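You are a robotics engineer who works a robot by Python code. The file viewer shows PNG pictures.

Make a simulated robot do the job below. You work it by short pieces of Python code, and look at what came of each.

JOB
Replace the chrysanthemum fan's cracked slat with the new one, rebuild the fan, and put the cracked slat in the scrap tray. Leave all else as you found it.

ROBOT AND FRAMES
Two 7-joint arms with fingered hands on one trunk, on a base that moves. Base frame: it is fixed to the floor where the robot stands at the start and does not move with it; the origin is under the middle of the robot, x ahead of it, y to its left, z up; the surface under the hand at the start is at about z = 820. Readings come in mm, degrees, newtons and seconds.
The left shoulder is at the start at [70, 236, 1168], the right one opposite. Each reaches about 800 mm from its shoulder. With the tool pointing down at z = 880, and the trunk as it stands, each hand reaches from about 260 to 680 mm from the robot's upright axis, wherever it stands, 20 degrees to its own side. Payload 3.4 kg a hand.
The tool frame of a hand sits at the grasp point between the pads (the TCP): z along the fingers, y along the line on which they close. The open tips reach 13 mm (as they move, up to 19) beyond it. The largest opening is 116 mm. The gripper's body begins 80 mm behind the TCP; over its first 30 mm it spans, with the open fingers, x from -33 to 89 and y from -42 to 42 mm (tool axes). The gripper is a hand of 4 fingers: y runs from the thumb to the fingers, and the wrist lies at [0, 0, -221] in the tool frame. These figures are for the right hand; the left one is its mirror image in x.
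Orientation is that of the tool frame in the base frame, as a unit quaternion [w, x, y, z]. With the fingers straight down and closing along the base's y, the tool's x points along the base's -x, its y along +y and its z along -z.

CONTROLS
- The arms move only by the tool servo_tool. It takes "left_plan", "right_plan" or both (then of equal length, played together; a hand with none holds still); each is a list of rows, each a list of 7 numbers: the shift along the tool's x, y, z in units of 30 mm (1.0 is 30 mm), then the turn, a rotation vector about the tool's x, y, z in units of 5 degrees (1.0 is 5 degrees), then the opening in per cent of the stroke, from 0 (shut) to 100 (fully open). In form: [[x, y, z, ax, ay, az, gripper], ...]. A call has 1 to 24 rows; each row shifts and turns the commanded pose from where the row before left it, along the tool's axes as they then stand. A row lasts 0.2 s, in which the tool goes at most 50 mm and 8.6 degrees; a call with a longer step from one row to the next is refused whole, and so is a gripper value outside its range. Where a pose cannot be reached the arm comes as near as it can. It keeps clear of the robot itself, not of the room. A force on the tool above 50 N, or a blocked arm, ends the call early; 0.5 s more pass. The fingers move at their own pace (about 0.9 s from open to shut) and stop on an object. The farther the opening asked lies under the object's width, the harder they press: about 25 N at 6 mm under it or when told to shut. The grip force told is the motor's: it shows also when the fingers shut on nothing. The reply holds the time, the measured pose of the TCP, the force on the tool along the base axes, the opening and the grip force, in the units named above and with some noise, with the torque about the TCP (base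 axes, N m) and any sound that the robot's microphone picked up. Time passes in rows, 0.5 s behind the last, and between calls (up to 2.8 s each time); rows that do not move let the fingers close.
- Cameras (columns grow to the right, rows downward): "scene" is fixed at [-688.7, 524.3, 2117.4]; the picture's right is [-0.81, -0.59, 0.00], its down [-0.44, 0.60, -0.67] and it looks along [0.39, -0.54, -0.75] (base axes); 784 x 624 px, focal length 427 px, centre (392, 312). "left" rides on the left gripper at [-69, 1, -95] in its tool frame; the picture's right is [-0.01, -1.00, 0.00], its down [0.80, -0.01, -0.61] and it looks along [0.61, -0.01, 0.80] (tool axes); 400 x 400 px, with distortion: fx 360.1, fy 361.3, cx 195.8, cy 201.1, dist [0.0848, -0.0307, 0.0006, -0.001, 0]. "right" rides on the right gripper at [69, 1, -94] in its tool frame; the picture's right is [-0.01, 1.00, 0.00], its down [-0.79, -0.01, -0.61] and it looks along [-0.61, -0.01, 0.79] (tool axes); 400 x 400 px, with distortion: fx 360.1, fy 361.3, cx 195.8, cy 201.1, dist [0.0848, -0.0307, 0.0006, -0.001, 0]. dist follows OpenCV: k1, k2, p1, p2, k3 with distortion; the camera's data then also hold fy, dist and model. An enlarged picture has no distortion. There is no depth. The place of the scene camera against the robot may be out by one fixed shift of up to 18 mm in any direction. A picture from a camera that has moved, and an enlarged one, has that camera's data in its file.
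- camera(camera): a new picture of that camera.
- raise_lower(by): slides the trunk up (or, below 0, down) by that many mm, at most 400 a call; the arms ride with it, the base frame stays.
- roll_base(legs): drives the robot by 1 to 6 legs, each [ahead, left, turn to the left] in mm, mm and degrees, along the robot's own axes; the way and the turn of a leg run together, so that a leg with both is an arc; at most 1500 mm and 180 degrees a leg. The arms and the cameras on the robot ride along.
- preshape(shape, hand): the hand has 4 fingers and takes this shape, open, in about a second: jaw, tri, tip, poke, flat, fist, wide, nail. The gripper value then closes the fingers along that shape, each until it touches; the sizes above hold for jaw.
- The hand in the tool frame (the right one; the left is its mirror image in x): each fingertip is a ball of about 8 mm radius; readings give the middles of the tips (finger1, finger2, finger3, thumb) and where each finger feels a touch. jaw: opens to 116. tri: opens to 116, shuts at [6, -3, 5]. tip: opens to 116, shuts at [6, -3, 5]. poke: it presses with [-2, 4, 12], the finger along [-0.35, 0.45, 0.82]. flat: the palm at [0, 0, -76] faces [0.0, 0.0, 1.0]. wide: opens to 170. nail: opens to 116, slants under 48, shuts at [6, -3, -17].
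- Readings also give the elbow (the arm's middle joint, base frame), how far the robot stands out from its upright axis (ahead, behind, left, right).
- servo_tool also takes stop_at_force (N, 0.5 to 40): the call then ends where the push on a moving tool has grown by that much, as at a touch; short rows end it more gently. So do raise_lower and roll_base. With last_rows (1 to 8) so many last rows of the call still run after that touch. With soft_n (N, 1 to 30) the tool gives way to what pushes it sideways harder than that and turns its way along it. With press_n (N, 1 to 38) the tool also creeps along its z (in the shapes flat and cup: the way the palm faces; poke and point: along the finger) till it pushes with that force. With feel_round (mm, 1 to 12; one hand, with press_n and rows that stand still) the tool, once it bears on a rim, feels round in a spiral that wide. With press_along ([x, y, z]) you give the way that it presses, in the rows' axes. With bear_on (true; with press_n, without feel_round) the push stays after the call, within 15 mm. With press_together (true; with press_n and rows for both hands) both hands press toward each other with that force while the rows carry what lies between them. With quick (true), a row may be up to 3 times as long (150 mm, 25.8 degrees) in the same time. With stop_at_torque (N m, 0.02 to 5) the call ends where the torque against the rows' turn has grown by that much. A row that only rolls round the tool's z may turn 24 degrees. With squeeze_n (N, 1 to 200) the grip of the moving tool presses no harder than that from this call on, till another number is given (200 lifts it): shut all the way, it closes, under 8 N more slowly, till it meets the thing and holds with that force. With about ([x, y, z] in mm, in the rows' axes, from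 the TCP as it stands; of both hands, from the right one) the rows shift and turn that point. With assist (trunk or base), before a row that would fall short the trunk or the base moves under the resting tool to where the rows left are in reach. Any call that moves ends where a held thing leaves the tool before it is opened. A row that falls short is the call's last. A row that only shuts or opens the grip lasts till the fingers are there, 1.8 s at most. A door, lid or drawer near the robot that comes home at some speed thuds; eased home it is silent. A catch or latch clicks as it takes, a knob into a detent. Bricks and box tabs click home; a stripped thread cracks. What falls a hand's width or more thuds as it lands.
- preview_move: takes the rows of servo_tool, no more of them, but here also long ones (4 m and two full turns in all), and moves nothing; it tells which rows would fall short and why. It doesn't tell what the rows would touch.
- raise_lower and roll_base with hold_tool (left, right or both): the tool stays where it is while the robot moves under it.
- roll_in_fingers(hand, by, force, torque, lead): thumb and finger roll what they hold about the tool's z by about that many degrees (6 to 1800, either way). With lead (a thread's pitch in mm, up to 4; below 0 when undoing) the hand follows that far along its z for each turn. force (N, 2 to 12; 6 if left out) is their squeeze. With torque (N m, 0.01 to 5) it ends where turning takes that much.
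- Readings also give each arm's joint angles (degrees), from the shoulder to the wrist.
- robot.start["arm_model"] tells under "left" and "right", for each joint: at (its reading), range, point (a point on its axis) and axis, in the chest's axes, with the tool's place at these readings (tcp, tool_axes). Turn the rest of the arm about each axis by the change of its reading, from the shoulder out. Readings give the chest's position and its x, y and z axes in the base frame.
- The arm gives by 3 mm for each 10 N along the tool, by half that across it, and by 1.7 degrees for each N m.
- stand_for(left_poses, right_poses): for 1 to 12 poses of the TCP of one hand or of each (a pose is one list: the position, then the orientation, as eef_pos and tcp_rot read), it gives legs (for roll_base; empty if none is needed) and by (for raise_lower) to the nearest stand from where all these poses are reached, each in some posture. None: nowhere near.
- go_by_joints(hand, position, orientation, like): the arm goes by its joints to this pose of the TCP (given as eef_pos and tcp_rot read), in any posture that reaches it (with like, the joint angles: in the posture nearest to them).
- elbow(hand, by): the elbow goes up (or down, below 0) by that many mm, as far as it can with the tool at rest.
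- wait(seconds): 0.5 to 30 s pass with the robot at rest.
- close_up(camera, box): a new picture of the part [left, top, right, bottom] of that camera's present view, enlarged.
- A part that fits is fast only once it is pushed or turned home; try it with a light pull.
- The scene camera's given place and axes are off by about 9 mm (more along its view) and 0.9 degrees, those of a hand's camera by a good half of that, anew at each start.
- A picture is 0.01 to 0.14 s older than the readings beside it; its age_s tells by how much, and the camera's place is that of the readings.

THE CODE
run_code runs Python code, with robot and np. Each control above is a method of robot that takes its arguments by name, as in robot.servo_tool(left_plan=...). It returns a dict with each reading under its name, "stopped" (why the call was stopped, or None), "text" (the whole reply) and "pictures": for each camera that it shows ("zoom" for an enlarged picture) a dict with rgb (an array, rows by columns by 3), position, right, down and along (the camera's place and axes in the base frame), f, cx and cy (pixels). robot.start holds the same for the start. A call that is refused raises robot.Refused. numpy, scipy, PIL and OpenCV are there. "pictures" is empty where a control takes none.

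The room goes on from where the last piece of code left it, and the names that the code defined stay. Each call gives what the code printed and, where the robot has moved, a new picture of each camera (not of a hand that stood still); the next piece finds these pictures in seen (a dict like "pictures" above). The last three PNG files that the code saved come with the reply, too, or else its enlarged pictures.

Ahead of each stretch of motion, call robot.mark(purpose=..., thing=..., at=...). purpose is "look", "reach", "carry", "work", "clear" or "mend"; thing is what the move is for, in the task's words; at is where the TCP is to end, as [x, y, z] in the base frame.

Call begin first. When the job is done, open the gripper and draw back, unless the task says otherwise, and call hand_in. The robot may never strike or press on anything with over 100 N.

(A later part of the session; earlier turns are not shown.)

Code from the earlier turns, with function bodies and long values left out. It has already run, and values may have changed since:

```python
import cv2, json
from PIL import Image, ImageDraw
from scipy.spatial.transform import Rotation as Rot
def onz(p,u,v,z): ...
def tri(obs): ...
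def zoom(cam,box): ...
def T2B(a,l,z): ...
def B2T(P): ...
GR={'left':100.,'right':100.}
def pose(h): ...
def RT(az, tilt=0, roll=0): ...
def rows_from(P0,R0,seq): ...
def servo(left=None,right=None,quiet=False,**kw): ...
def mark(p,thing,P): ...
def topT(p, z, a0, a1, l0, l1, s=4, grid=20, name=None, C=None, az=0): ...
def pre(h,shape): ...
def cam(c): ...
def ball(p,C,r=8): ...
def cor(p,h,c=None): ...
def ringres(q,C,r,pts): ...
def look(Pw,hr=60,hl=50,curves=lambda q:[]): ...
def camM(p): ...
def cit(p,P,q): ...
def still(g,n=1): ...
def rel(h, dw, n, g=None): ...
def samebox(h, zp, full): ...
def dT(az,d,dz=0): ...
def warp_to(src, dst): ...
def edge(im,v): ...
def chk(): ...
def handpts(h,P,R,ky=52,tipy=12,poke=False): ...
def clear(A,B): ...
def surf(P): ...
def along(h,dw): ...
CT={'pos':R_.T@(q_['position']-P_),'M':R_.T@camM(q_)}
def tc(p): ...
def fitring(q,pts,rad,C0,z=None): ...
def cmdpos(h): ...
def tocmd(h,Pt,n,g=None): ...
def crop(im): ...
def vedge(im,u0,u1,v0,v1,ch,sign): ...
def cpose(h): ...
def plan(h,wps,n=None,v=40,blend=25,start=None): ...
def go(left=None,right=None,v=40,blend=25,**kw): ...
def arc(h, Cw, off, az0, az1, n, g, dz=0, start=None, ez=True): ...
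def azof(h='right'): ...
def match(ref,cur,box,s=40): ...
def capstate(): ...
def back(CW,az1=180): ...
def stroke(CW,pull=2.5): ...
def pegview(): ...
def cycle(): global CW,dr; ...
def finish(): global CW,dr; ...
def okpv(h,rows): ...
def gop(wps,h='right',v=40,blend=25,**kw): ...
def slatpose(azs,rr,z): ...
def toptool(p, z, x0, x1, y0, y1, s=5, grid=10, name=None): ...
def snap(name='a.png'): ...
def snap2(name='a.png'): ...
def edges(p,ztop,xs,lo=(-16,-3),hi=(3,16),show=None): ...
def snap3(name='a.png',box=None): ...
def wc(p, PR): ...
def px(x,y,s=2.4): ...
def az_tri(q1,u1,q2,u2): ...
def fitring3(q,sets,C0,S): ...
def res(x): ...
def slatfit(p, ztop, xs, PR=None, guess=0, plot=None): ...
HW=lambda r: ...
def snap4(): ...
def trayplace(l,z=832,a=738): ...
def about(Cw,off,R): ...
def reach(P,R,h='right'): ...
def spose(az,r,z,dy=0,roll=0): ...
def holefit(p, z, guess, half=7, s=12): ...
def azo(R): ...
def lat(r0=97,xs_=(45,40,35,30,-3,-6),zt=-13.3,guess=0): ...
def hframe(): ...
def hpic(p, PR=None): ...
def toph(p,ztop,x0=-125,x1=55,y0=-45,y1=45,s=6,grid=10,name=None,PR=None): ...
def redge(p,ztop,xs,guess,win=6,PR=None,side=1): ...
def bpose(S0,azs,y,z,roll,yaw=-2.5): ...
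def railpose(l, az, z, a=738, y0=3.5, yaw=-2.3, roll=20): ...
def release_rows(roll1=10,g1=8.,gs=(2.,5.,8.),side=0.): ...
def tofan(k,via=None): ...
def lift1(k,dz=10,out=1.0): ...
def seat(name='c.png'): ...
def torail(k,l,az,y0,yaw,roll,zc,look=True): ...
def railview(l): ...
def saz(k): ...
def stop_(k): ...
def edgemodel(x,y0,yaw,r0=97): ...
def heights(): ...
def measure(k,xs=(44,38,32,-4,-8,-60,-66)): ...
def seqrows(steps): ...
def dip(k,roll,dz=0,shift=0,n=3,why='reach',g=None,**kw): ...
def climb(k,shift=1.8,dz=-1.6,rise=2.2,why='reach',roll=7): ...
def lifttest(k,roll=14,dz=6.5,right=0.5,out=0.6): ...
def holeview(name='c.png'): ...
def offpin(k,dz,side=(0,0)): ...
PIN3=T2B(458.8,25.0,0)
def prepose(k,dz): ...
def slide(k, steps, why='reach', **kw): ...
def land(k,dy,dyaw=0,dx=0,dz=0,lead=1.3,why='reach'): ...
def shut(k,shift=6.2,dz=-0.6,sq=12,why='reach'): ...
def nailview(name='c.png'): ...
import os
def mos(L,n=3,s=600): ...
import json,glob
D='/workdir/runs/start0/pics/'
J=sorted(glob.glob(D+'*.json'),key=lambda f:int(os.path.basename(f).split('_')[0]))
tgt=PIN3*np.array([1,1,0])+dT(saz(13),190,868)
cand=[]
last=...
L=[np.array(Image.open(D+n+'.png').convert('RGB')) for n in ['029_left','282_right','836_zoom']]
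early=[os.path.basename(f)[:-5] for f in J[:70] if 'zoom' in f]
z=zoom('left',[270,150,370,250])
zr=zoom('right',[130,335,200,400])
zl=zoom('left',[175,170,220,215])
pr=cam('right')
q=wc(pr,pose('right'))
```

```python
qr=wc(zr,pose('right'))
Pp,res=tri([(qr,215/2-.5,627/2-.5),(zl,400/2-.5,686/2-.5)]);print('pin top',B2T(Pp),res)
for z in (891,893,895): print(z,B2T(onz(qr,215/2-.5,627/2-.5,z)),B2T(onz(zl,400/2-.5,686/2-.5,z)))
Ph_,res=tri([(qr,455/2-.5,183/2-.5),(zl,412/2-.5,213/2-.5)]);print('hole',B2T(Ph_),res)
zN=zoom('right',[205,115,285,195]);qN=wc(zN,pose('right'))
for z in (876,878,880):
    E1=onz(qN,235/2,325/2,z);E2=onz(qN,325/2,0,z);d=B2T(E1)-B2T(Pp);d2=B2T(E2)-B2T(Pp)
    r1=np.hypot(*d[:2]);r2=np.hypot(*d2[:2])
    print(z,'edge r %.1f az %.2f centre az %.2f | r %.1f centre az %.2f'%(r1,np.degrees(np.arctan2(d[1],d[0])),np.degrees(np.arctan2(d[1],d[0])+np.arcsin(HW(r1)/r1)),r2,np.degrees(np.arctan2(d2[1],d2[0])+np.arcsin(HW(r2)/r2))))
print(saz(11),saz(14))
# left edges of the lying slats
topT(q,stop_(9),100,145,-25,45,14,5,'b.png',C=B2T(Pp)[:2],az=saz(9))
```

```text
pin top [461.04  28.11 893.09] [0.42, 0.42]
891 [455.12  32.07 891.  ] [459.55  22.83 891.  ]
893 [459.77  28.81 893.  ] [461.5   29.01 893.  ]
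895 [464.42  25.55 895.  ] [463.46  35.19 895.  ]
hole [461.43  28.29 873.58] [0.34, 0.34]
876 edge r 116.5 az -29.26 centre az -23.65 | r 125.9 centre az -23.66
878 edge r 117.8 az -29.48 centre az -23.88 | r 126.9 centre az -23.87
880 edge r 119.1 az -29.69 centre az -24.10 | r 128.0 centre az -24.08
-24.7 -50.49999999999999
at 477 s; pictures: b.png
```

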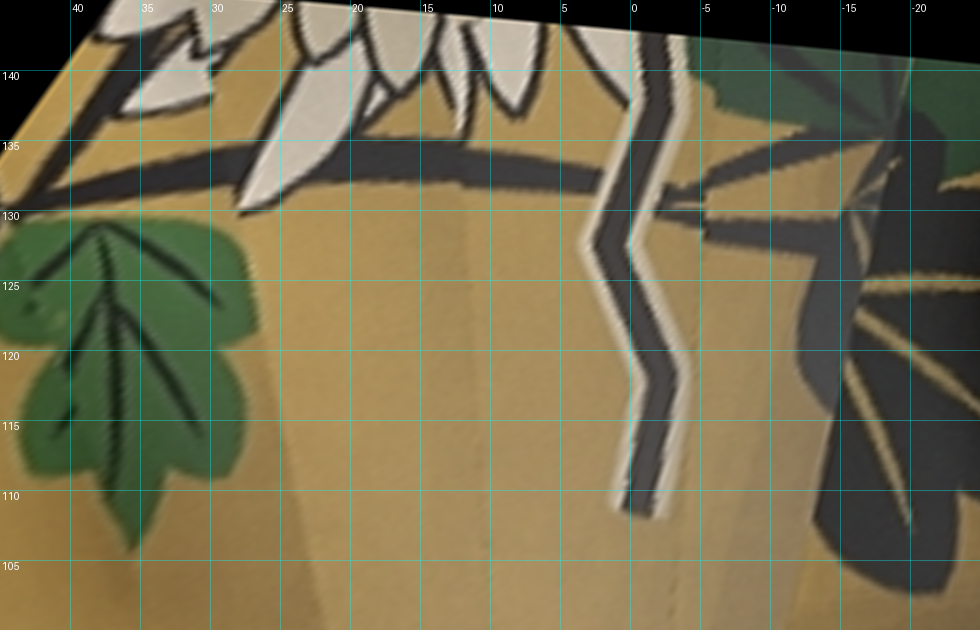

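```python
PIN4=T2B(461.3,28.0,0)
Pc,Rc=cpose('right');a0=azo(Rc)
def swing(P,da,dz,out=0,azs=-24):
    Rz=Rot.from_euler('z',da,degrees=True).as_matrix()
    return PIN4+Rz@(P+dT(azs,out)-PIN4)+np.array([0,0,dz]),RT(a0+da,0,26)
seq=[(*swing(Pc,da,dz,o),0) for da,dz,o in [(0,2.5,0.6),(0,6.5,1),(-1.5,9.5,1),(-5.5,10.5,1),(-11,10.5,1),(-16.5,10.5,1),(-21.5,10.5,1),(-25,10,1),(-26.3,7.5,1),(-26.3,3.5,1),(-26.3,-0.5,1),(-26.3,-3.5,1)]]
rows=rows_from(Pc,Rc,seq);print(okpv('right',rows))
mark('mend','slat 11',seq[-1][0])
r=servo(right=rows,stop_at_force=8);print(r['right_fingertips']);heights()
holeview('b.png');nailview('c.png')
zz=zoom('left',[170,110,380,240]);Image.fromarray(cv2.resize(zz['rgb'][::-1,::-1],(800,800))).save('a.png')
```

```text
True
right T [515.32 -48.07 865.9 ] az -43.4 zax [ 0.22  0.38 -0.9 ] F [0.7, 0.5, 1.7] w 0.0 gf 9.2 q [84.8, 24.5, -110.4, 135.3, -135.2, 68.8, 74.1]
t 481.0 stopped: None ["right joints allow a turn about the tool's z of: [140.0, -200.0]"]
[[19.4, 5.4, -17.4], [-19.2, 2.4, -18.1], [-18.9, -3.8, -18.7], [19.1, -2.8, -20.0]]
tips (y,z): [(12.4, 879.2), (10.0, 881.2), (4.7, 884.4), (6.2, 885.1)]
at 481 s; pictures: scene, right, b.png, c.png, a.png
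```

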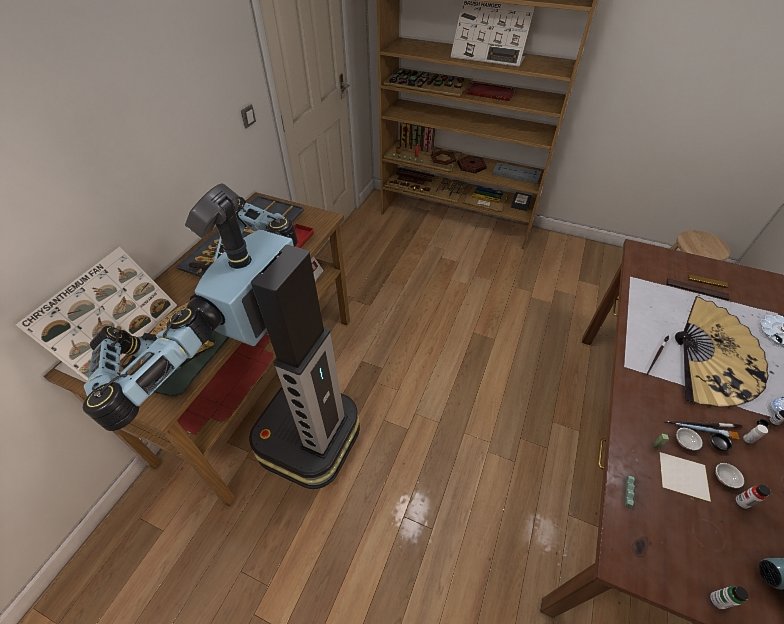

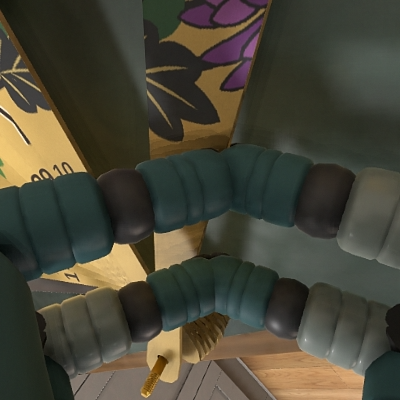

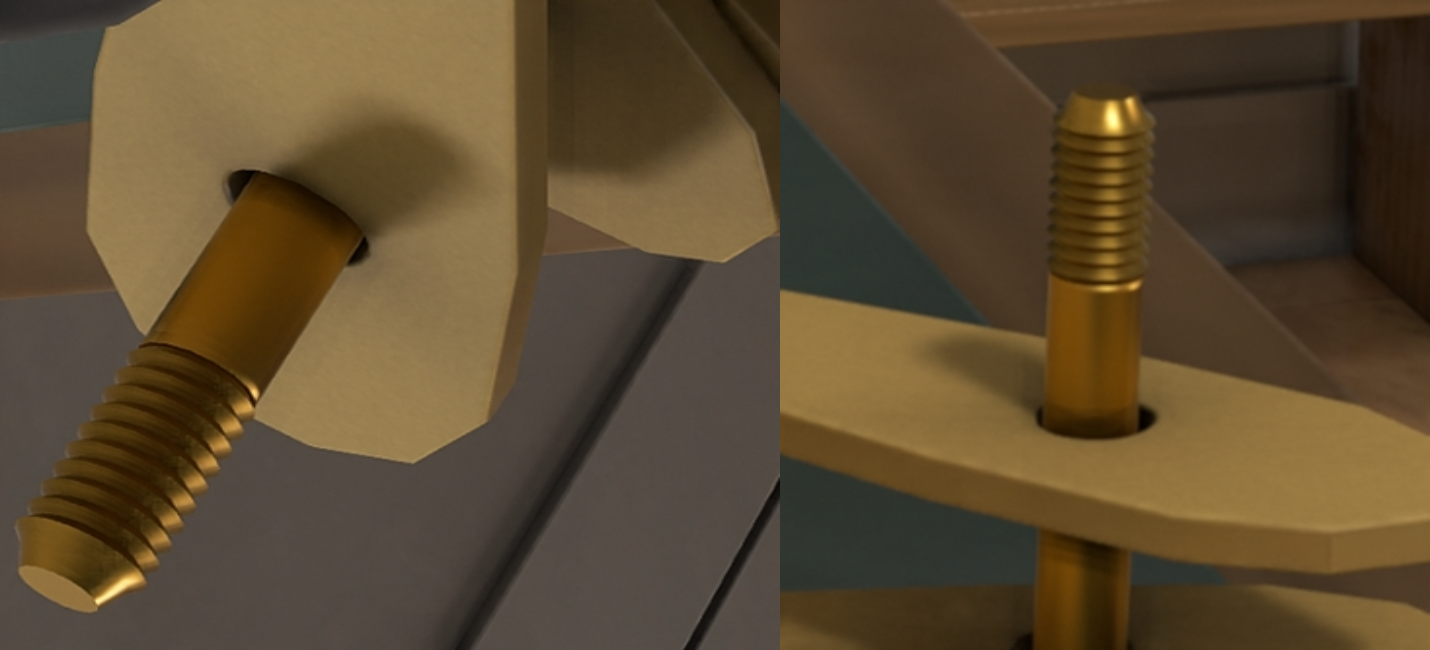

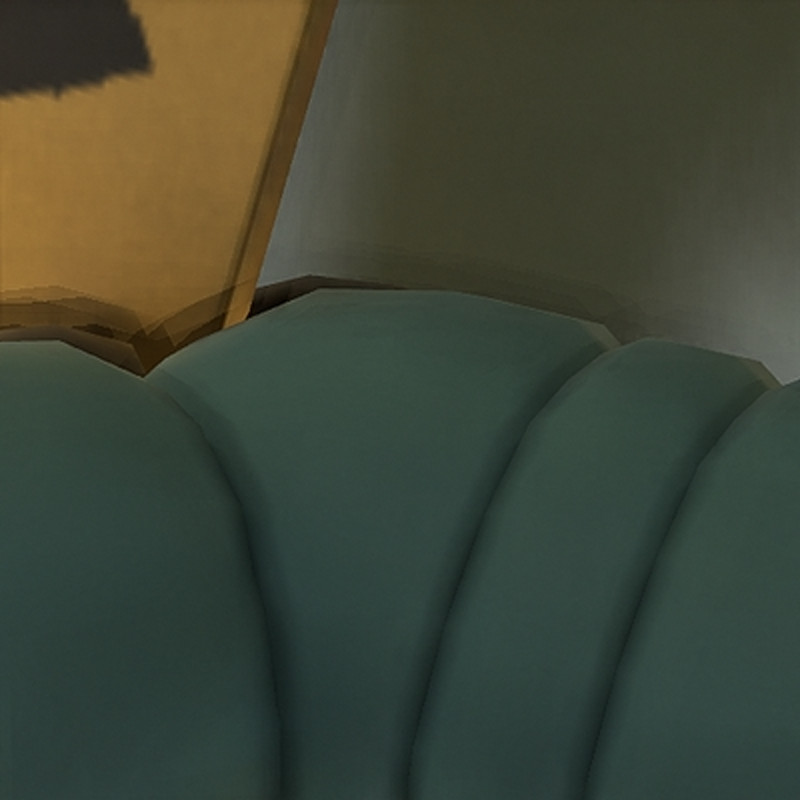

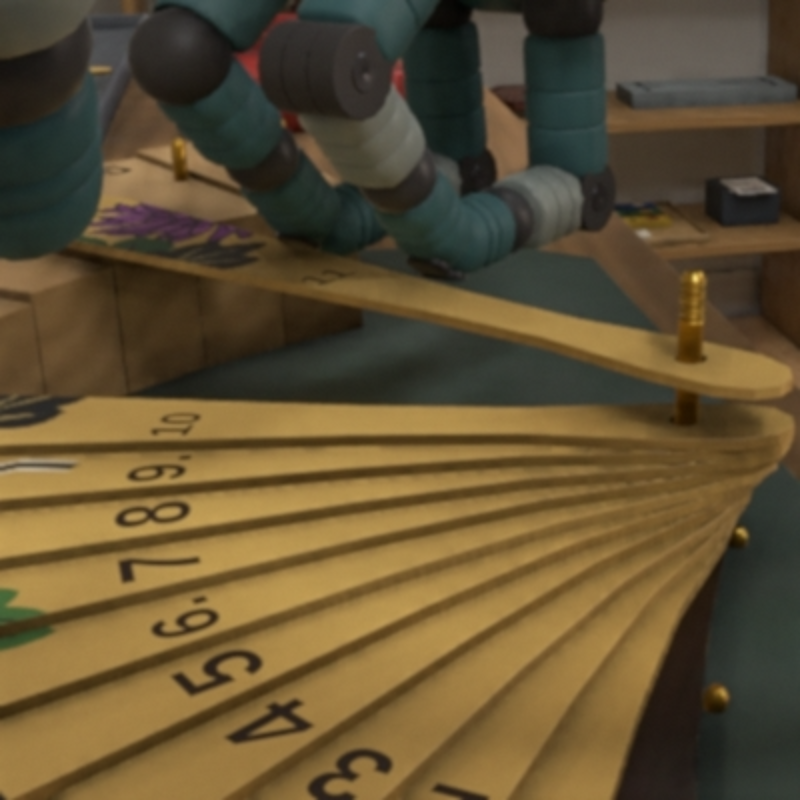

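```python
rows,P1=release_rows(roll1=16,g1=8,side=-1)
Pc,Rc=cpose('right');R1=RT(azo(Rc),0,16)
Ph=PIN4+dT(saz(14),100,897);Rh=RT(saz(14))
mark('mend','slat 11',Ph)
GR['right']=8.
rows2=plan('right',[(P1+np.array([0,0,14.]),R1,12),(Ph,Rh,30)],v=25,blend=8,start=(P1,R1))
print(len(rows2),okpv('right',rows+rows2))
r=servo(right=rows+rows2)
pr=cam('right');toph(pr,869.5,name='b.png')
zz=zoom('left',[170,110,380,240]);Image.fromarray(cv2.resize(zz['rgb'][::-1,::-1],(800,800))).save('a.png');print(r['right_fingertips'])
```

```text
6 True
right T [525.25 -49.06 898.4 ] az -50.3 zax [ 0.01  0.   -1.  ] F [-0.8, -1.0, -0.3] w 33.7 gf 0.1 q [89.6, 14.1, -99.5, 115.7, -94.9, 81.4, 61.9]
t 483.5 stopped: None ["right joints allow a turn about the tool's z of: [110.0, -230.0]"]
[[19.6, 25.3, -17.0], [-18.7, 25.0, -17.1], [-18.8, -25.2, -16.9], [19.4, -24.6, -17.6]]
at 483 s; pictures: scene, right, b.png, a.png
```

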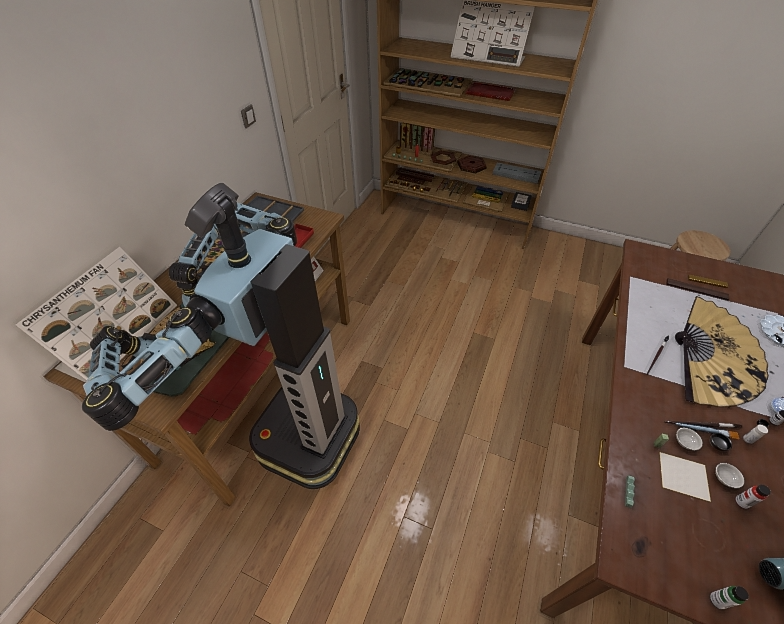

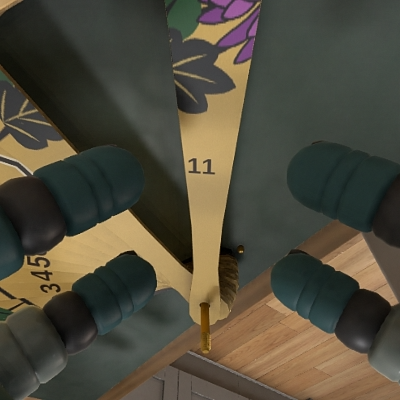

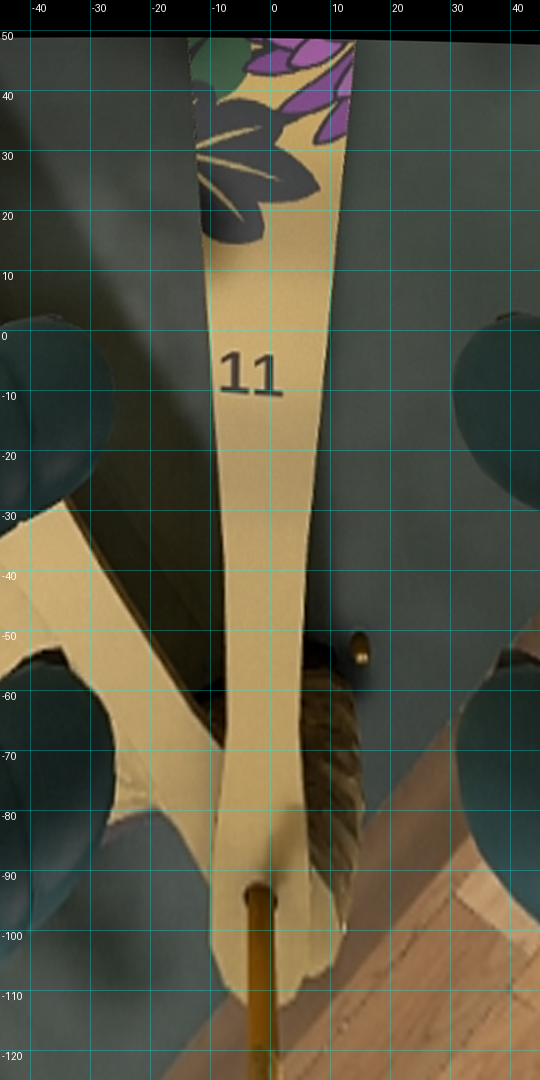

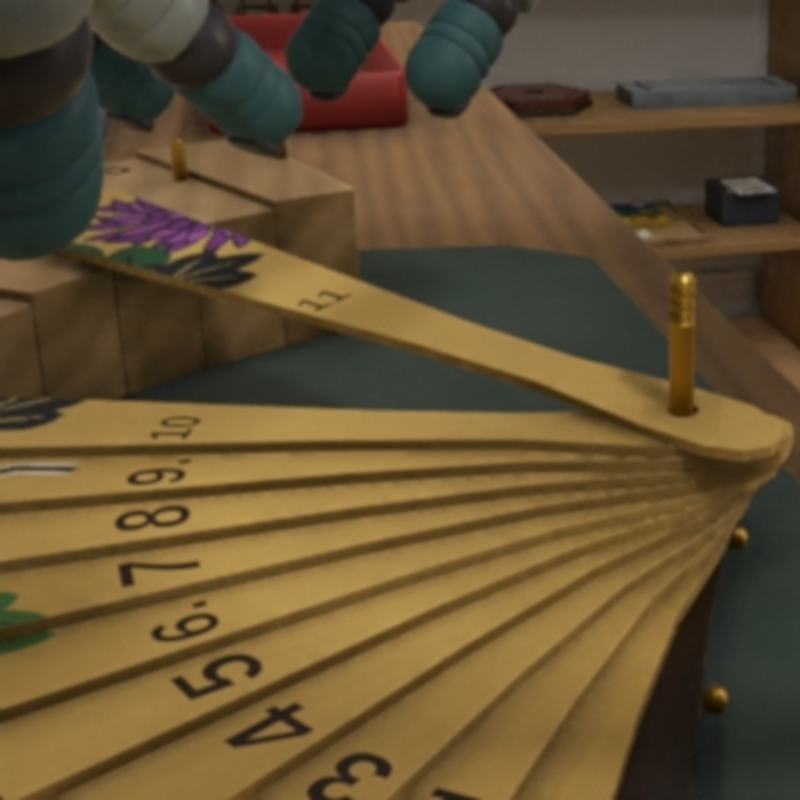

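```python
P,R=pose('right');az=azo(R)
Pg=P*np.array([1,1,0])+dT(az-90,-0.3,870.0);Rg=RT(az-0.6)
mark('reach','slat 11',Pg)
pre('right','jaw')
rows=plan('right',[(Pg+np.array([0,0,16.]),Rg,32),(Pg,Rg,28)],n=6,blend=5)
for r_,g in zip(rows,[70,45,32,28,28,28]):r_[6]=float(g)
r=servo(right=rows,stop_at_force=10);print(r['right_fingertips']);heights()
pr=cam('right');toph(pr,869.4,name='b.png')
zz=zoom('left',[170,110,380,240]);Image.fromarray(cv2.resize(zz['rgb'][::-1,::-1],(800,800))).save('a.png')
```

```text
jaw 113.0 [[19.2, 65.5, 5.3], [-18.9, 65.3, 4.8], [-19.2, -65.2, 5.0], [19.7, -63.2, 5.2]]
right T [525.75 -48.66 869.7 ] az -51.0 zax [-0.01 -0.   -1.  ] F [0.3, -0.6, -0.3] w 32.2 gf 0.2 q [87.0, 13.4, -102.5, 113.8, -98.0, 79.2, 62.0]
t 486.2 stopped: None ["right joints allow a turn about the tool's z of: [110.0, -230.0]"]
[[18.7, 25.6, 5.0], [-19.3, 24.7, 5.4], [-19.9, -24.0, 5.0], [19.2, -23.8, 4.9]]
tips (y,z): [(25.6, 864.8), (24.7, 864.5), (-24.0, 864.6), (-23.8, 864.6)]
at 486 s; pictures: scene, right, b.png, a.png
```

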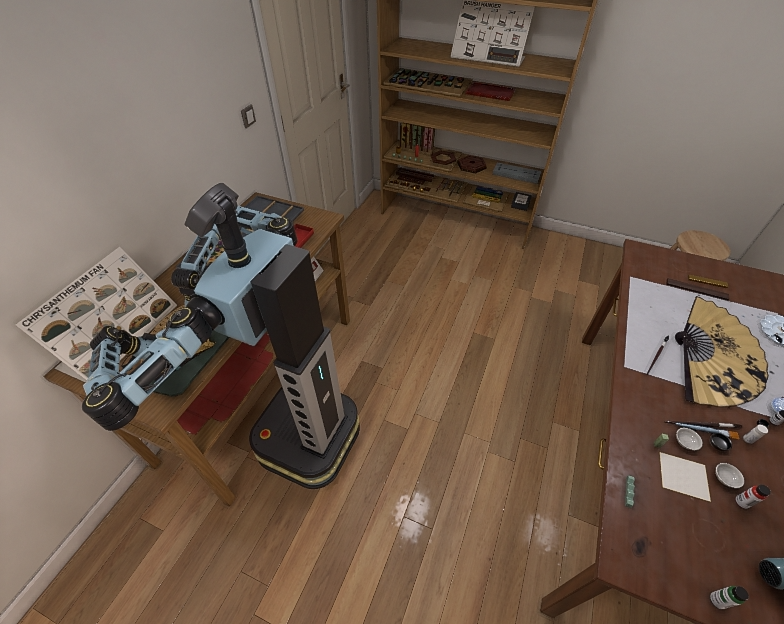

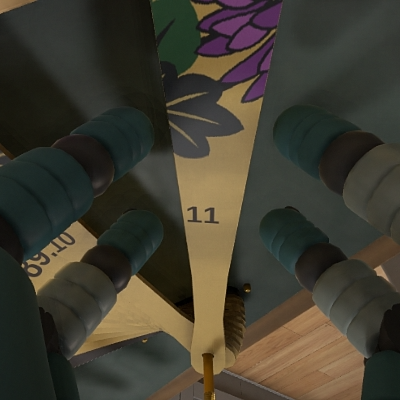

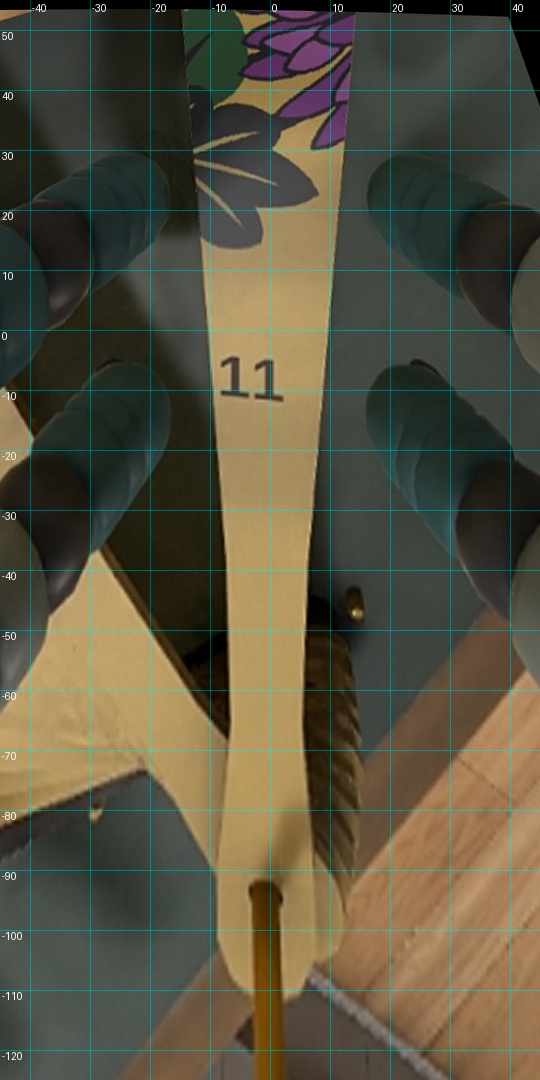

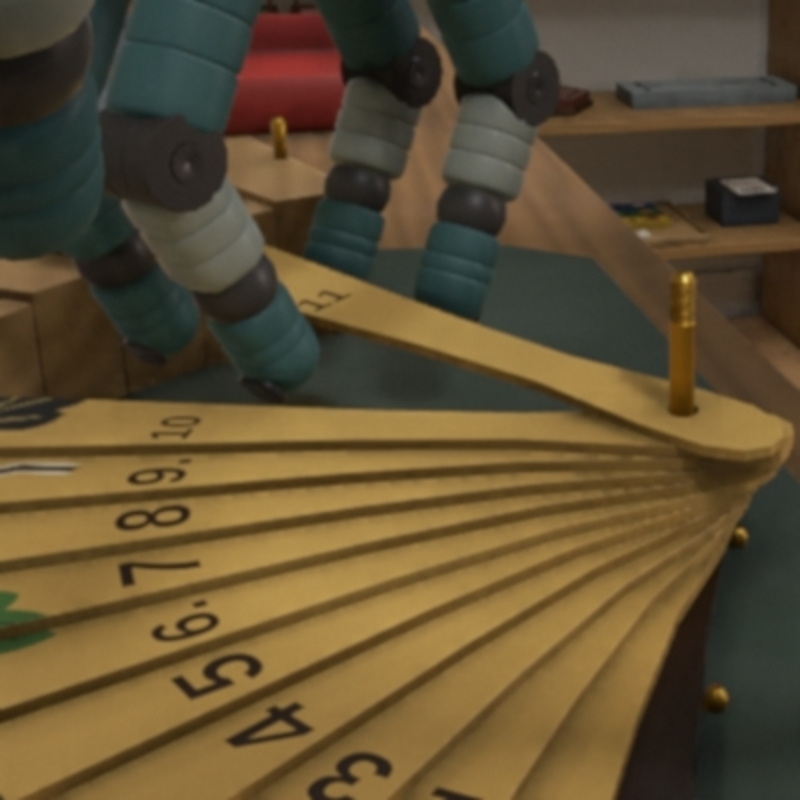

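```python
P,R=pose('right');az=azo(R);Pc=cmdpos('right')
Pg=Pc*np.array([1,1,0])+dT(az-90,-0.2,873.3);Rg=RT(az,2.3)
mark('reach','slat 11',Pg)
rows=rows_from(*cpose('right'),[((Pc+Pg)/2,RT(az,1.2),26),(Pg,Rg,24),(Pg,Rg,22),(Pg,Rg,16),(Pg,Rg,0)])+still(0,2)
r=servo(right=rows,squeeze_n=10);print(r['right_fingertips']);heights()
pr=cam('right');toph(pr,869.4,name='b.png');holeview()
zz=zoom('left',[170,110,380,240]);Image.fromarray(cv2.resize(zz['rgb'][::-1,::-1],(800,800))).save('a.png')
```

```text
right T [525.61 -50.17 875.  ] az -51.1 zax [ 0.03 -0.03 -1.  ] F [0.0, 0.3, 1.3] w 22.4 gf 10.0 q [88.0, 11.8, -102.6, 113.9, -98.3, 81.0, 63.9]
t 488.6 stopped: None ['right_touch: [[19.2, 11.9, 4.7], [-17.5, 9.8, 5.0], [-17.7, -8.7, 3.4], [18.4, -11.9, 3.6]]', "right joints allow a turn about the tool's z of: [110.0, -230.0]"]
[[19.8, 17.1, 3.7], [-19.7, 13.9, 2.6], [-18.9, -13.4, 2.5], [18.7, -16.8, 3.7]]
tips (y,z): [(17.1, 872.1), (13.9, 871.7), (-13.4, 871.8), (-16.8, 872.0)]
at 489 s; pictures: scene, right, b.png, c.png, a.png
```

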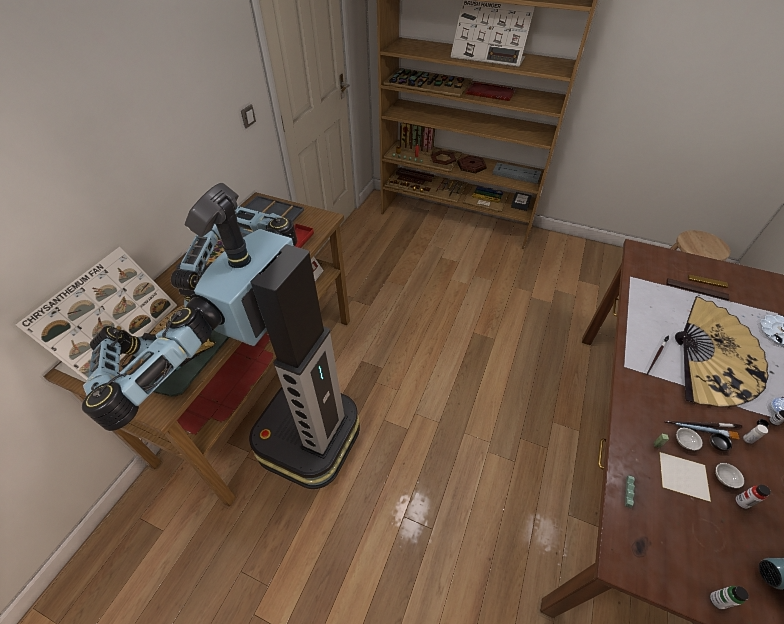

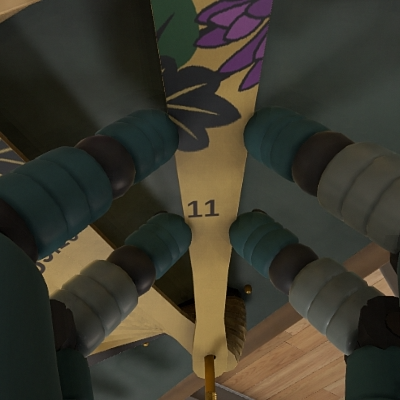

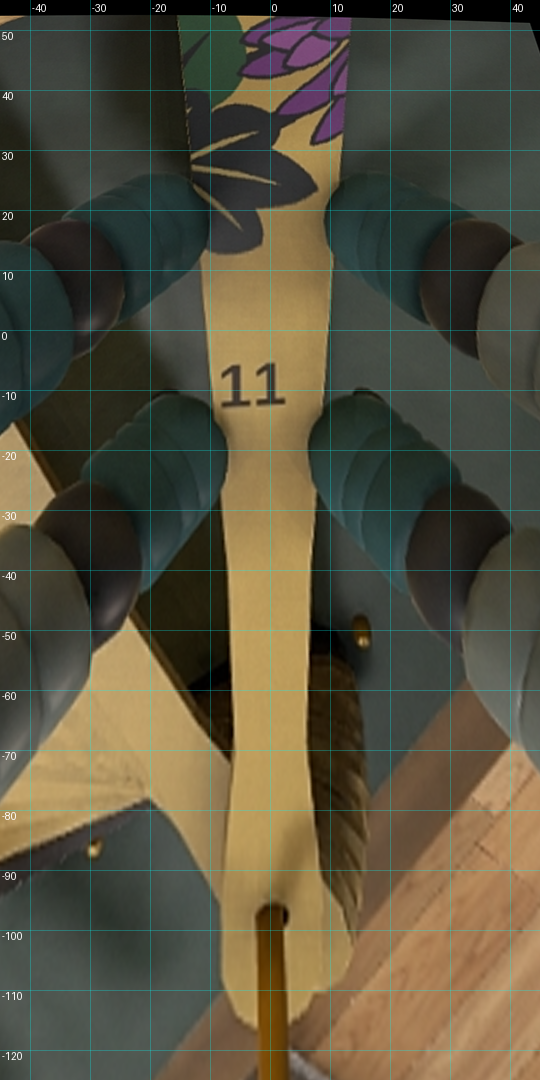

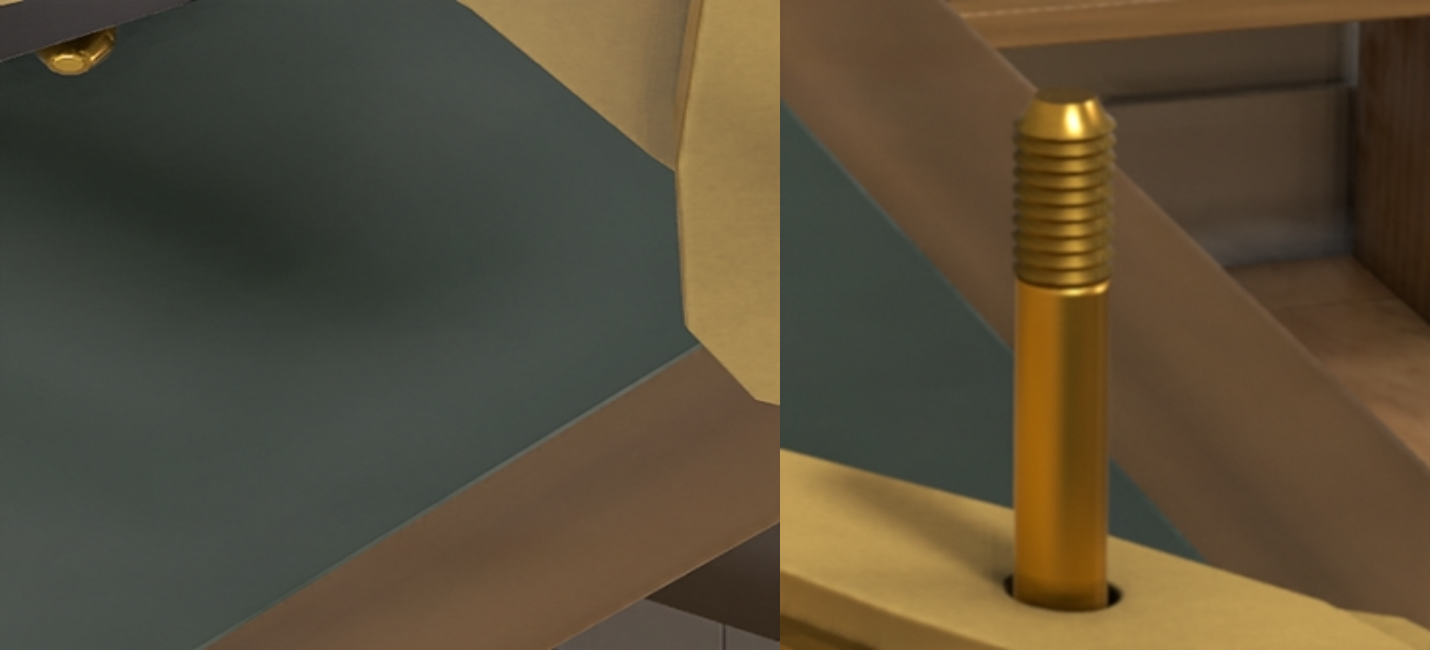

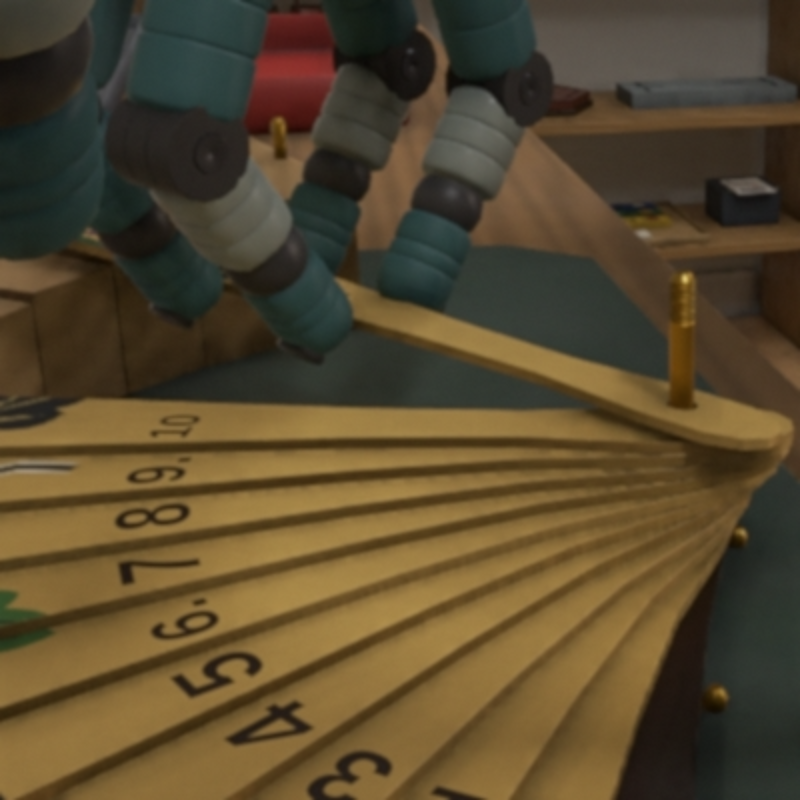

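```python
def holeview(name='c.png',box=(180,335,240,400)):
    z1=zoom('right',box);z2=zoom('left',[175,170,220,215])
    Image.fromarray(np.hstack([cv2.resize(z1['rgb'],(650,650)),cv2.resize(z2['rgb'][::-1,::-1],(650,650))])).save(name);return z1,z2
Pc,Rc=cpose('right');az=azo(Rc);Pt=Pc+np.array([0,0,13.])
mark('carry','slat 11',Pt)
r=servo(right=plan('right',[(Pt,RT(az,1.0),0)],n=3),stop_at_force=8);print(r['right_fingertips']);heights()
holeview()
zz=zoom('left',[170,110,380,240]);Image.fromarray(cv2.resize(zz['rgb'][::-1,::-1],(800,800))).save('a.png')
```

```text
right T [527.33 -48.91 885.6 ] az -51.2 zax [ 0.02 -0.01 -1.  ] F [0.2, -0.3, -0.4] w 18.1 gf 9.1 q [88.7, 13.1, -100.9, 114.7, -96.8, 81.2, 63.1]
t 489.7 stopped: None ['right_touch: [[22.6, 13.2, 11.9], [-12.5, 11.7, 12.0], [-18.1, -4.2, 5.4], [19.0, -7.1, 4.8]]', "right joints allow a turn about the tool's z of: [110.0, -230.0]"]
[[19.1, 13.5, 3.0], [-18.6, 10.5, 3.0], [-19.1, -10.0, 2.4], [18.9, -14.1, 1.4]]
tips (y,z): [(13.5, 882.9), (10.5, 882.2), (-10.0, 882.9), (-14.1, 884.6)]
at 490 s; pictures: scene, right, c.png, a.png
```

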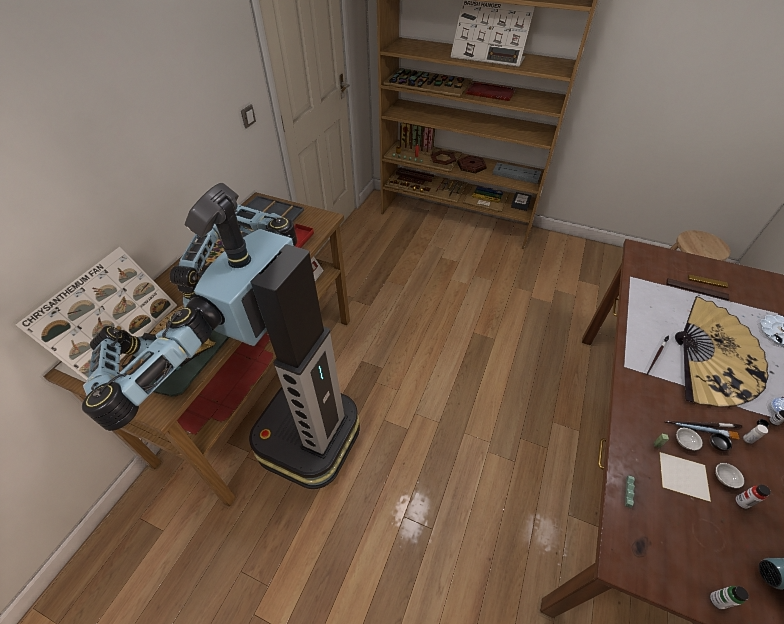

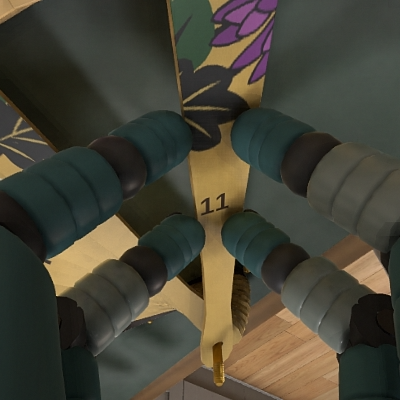

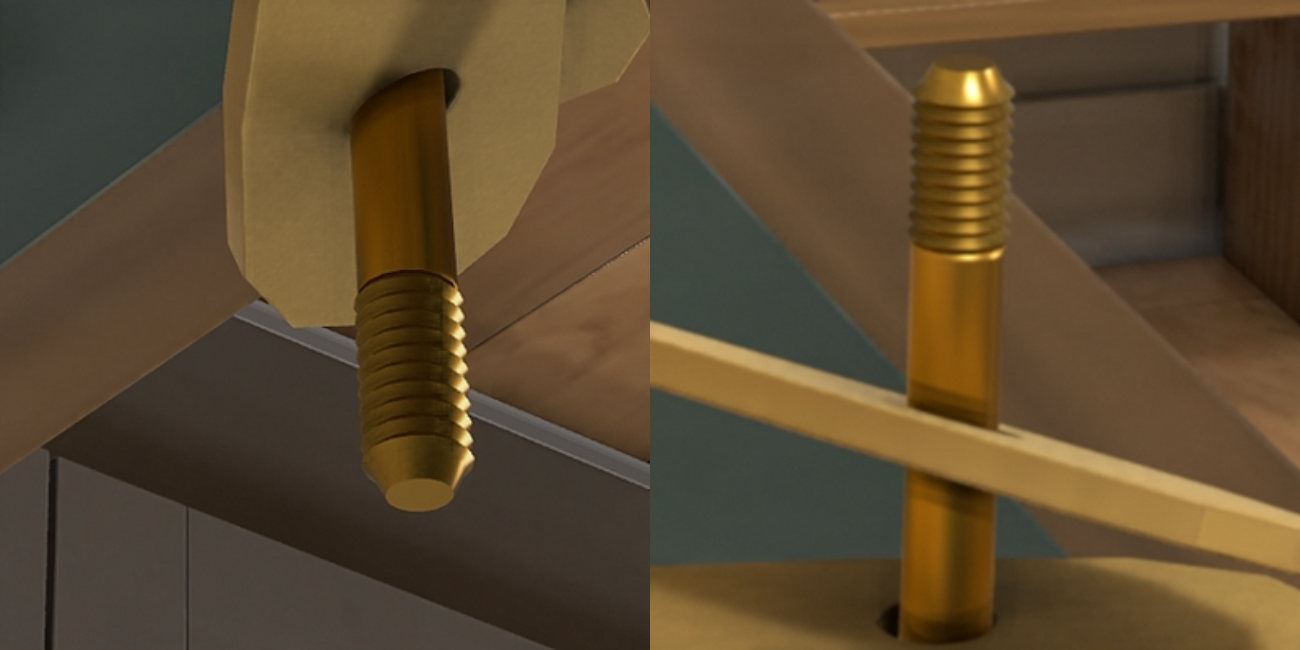

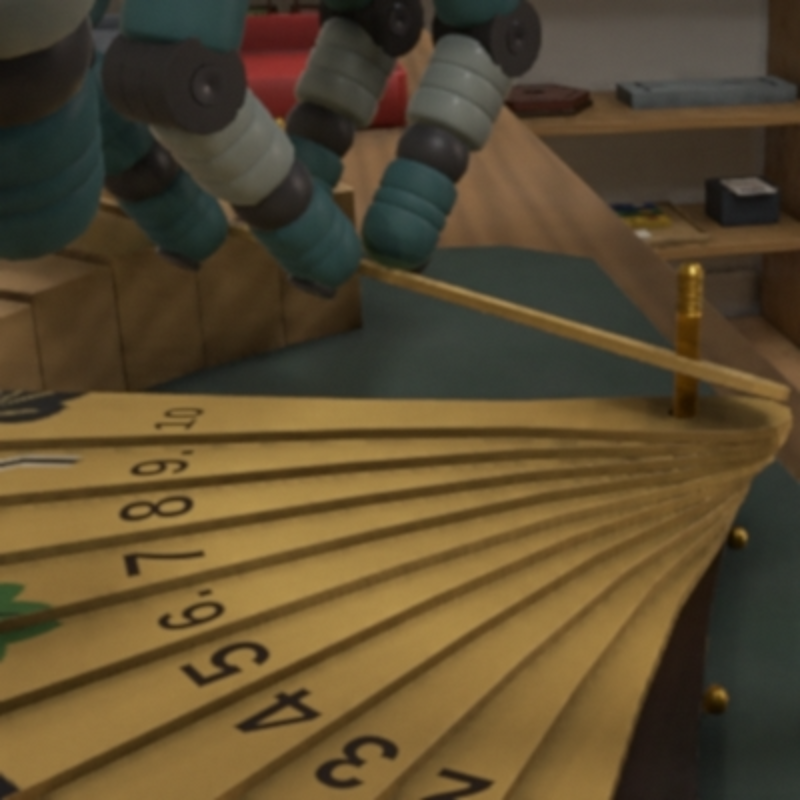

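```python
Pc,Rc=cpose('right');az=azo(Rc);Pt=Pc+np.array([0,0,-9.])
mark('mend','slat 11',Pt)
rows=rows_from(Pc,Rc,[(Pc+np.array([0,0,-3.]),Rc,0),(Pc+np.array([0,0,-7.]),Rc,0),(Pt,Rc,18),(Pt,Rc,28)])
r=servo(right=rows,stop_at_force=8);print(r['right_fingertips']);heights()
holeview();seat('b.png')
zz=zoom('left',[170,110,380,240]);Image.fromarray(cv2.resize(zz['rgb'][::-1,::-1],(800,800))).save('a.png')
```

```text
right T [524.22 -50.47 877.6 ] az -51.2 zax [ 0.02 -0.01 -1.  ] F [-0.2, 0.5, 0.2] w 34.2 gf 0.0 q [87.8, 13.1, -101.9, 114.6, -98.0, 80.4, 63.3]
t 491.4 stopped: None ["right joints allow a turn about the tool's z of: [110.0, -230.0]"]
[[18.9, 25.1, 5.2], [-19.2, 25.0, 4.6], [-19.0, -24.0, 3.9], [18.3, -24.8, 4.3]]
tips (y,z): [(25.1, 872.7), (25.0, 872.6), (-24.0, 873.4), (-24.8, 873.7)]
at 491 s; pictures: scene, right, c.png, b.png, a.png
```

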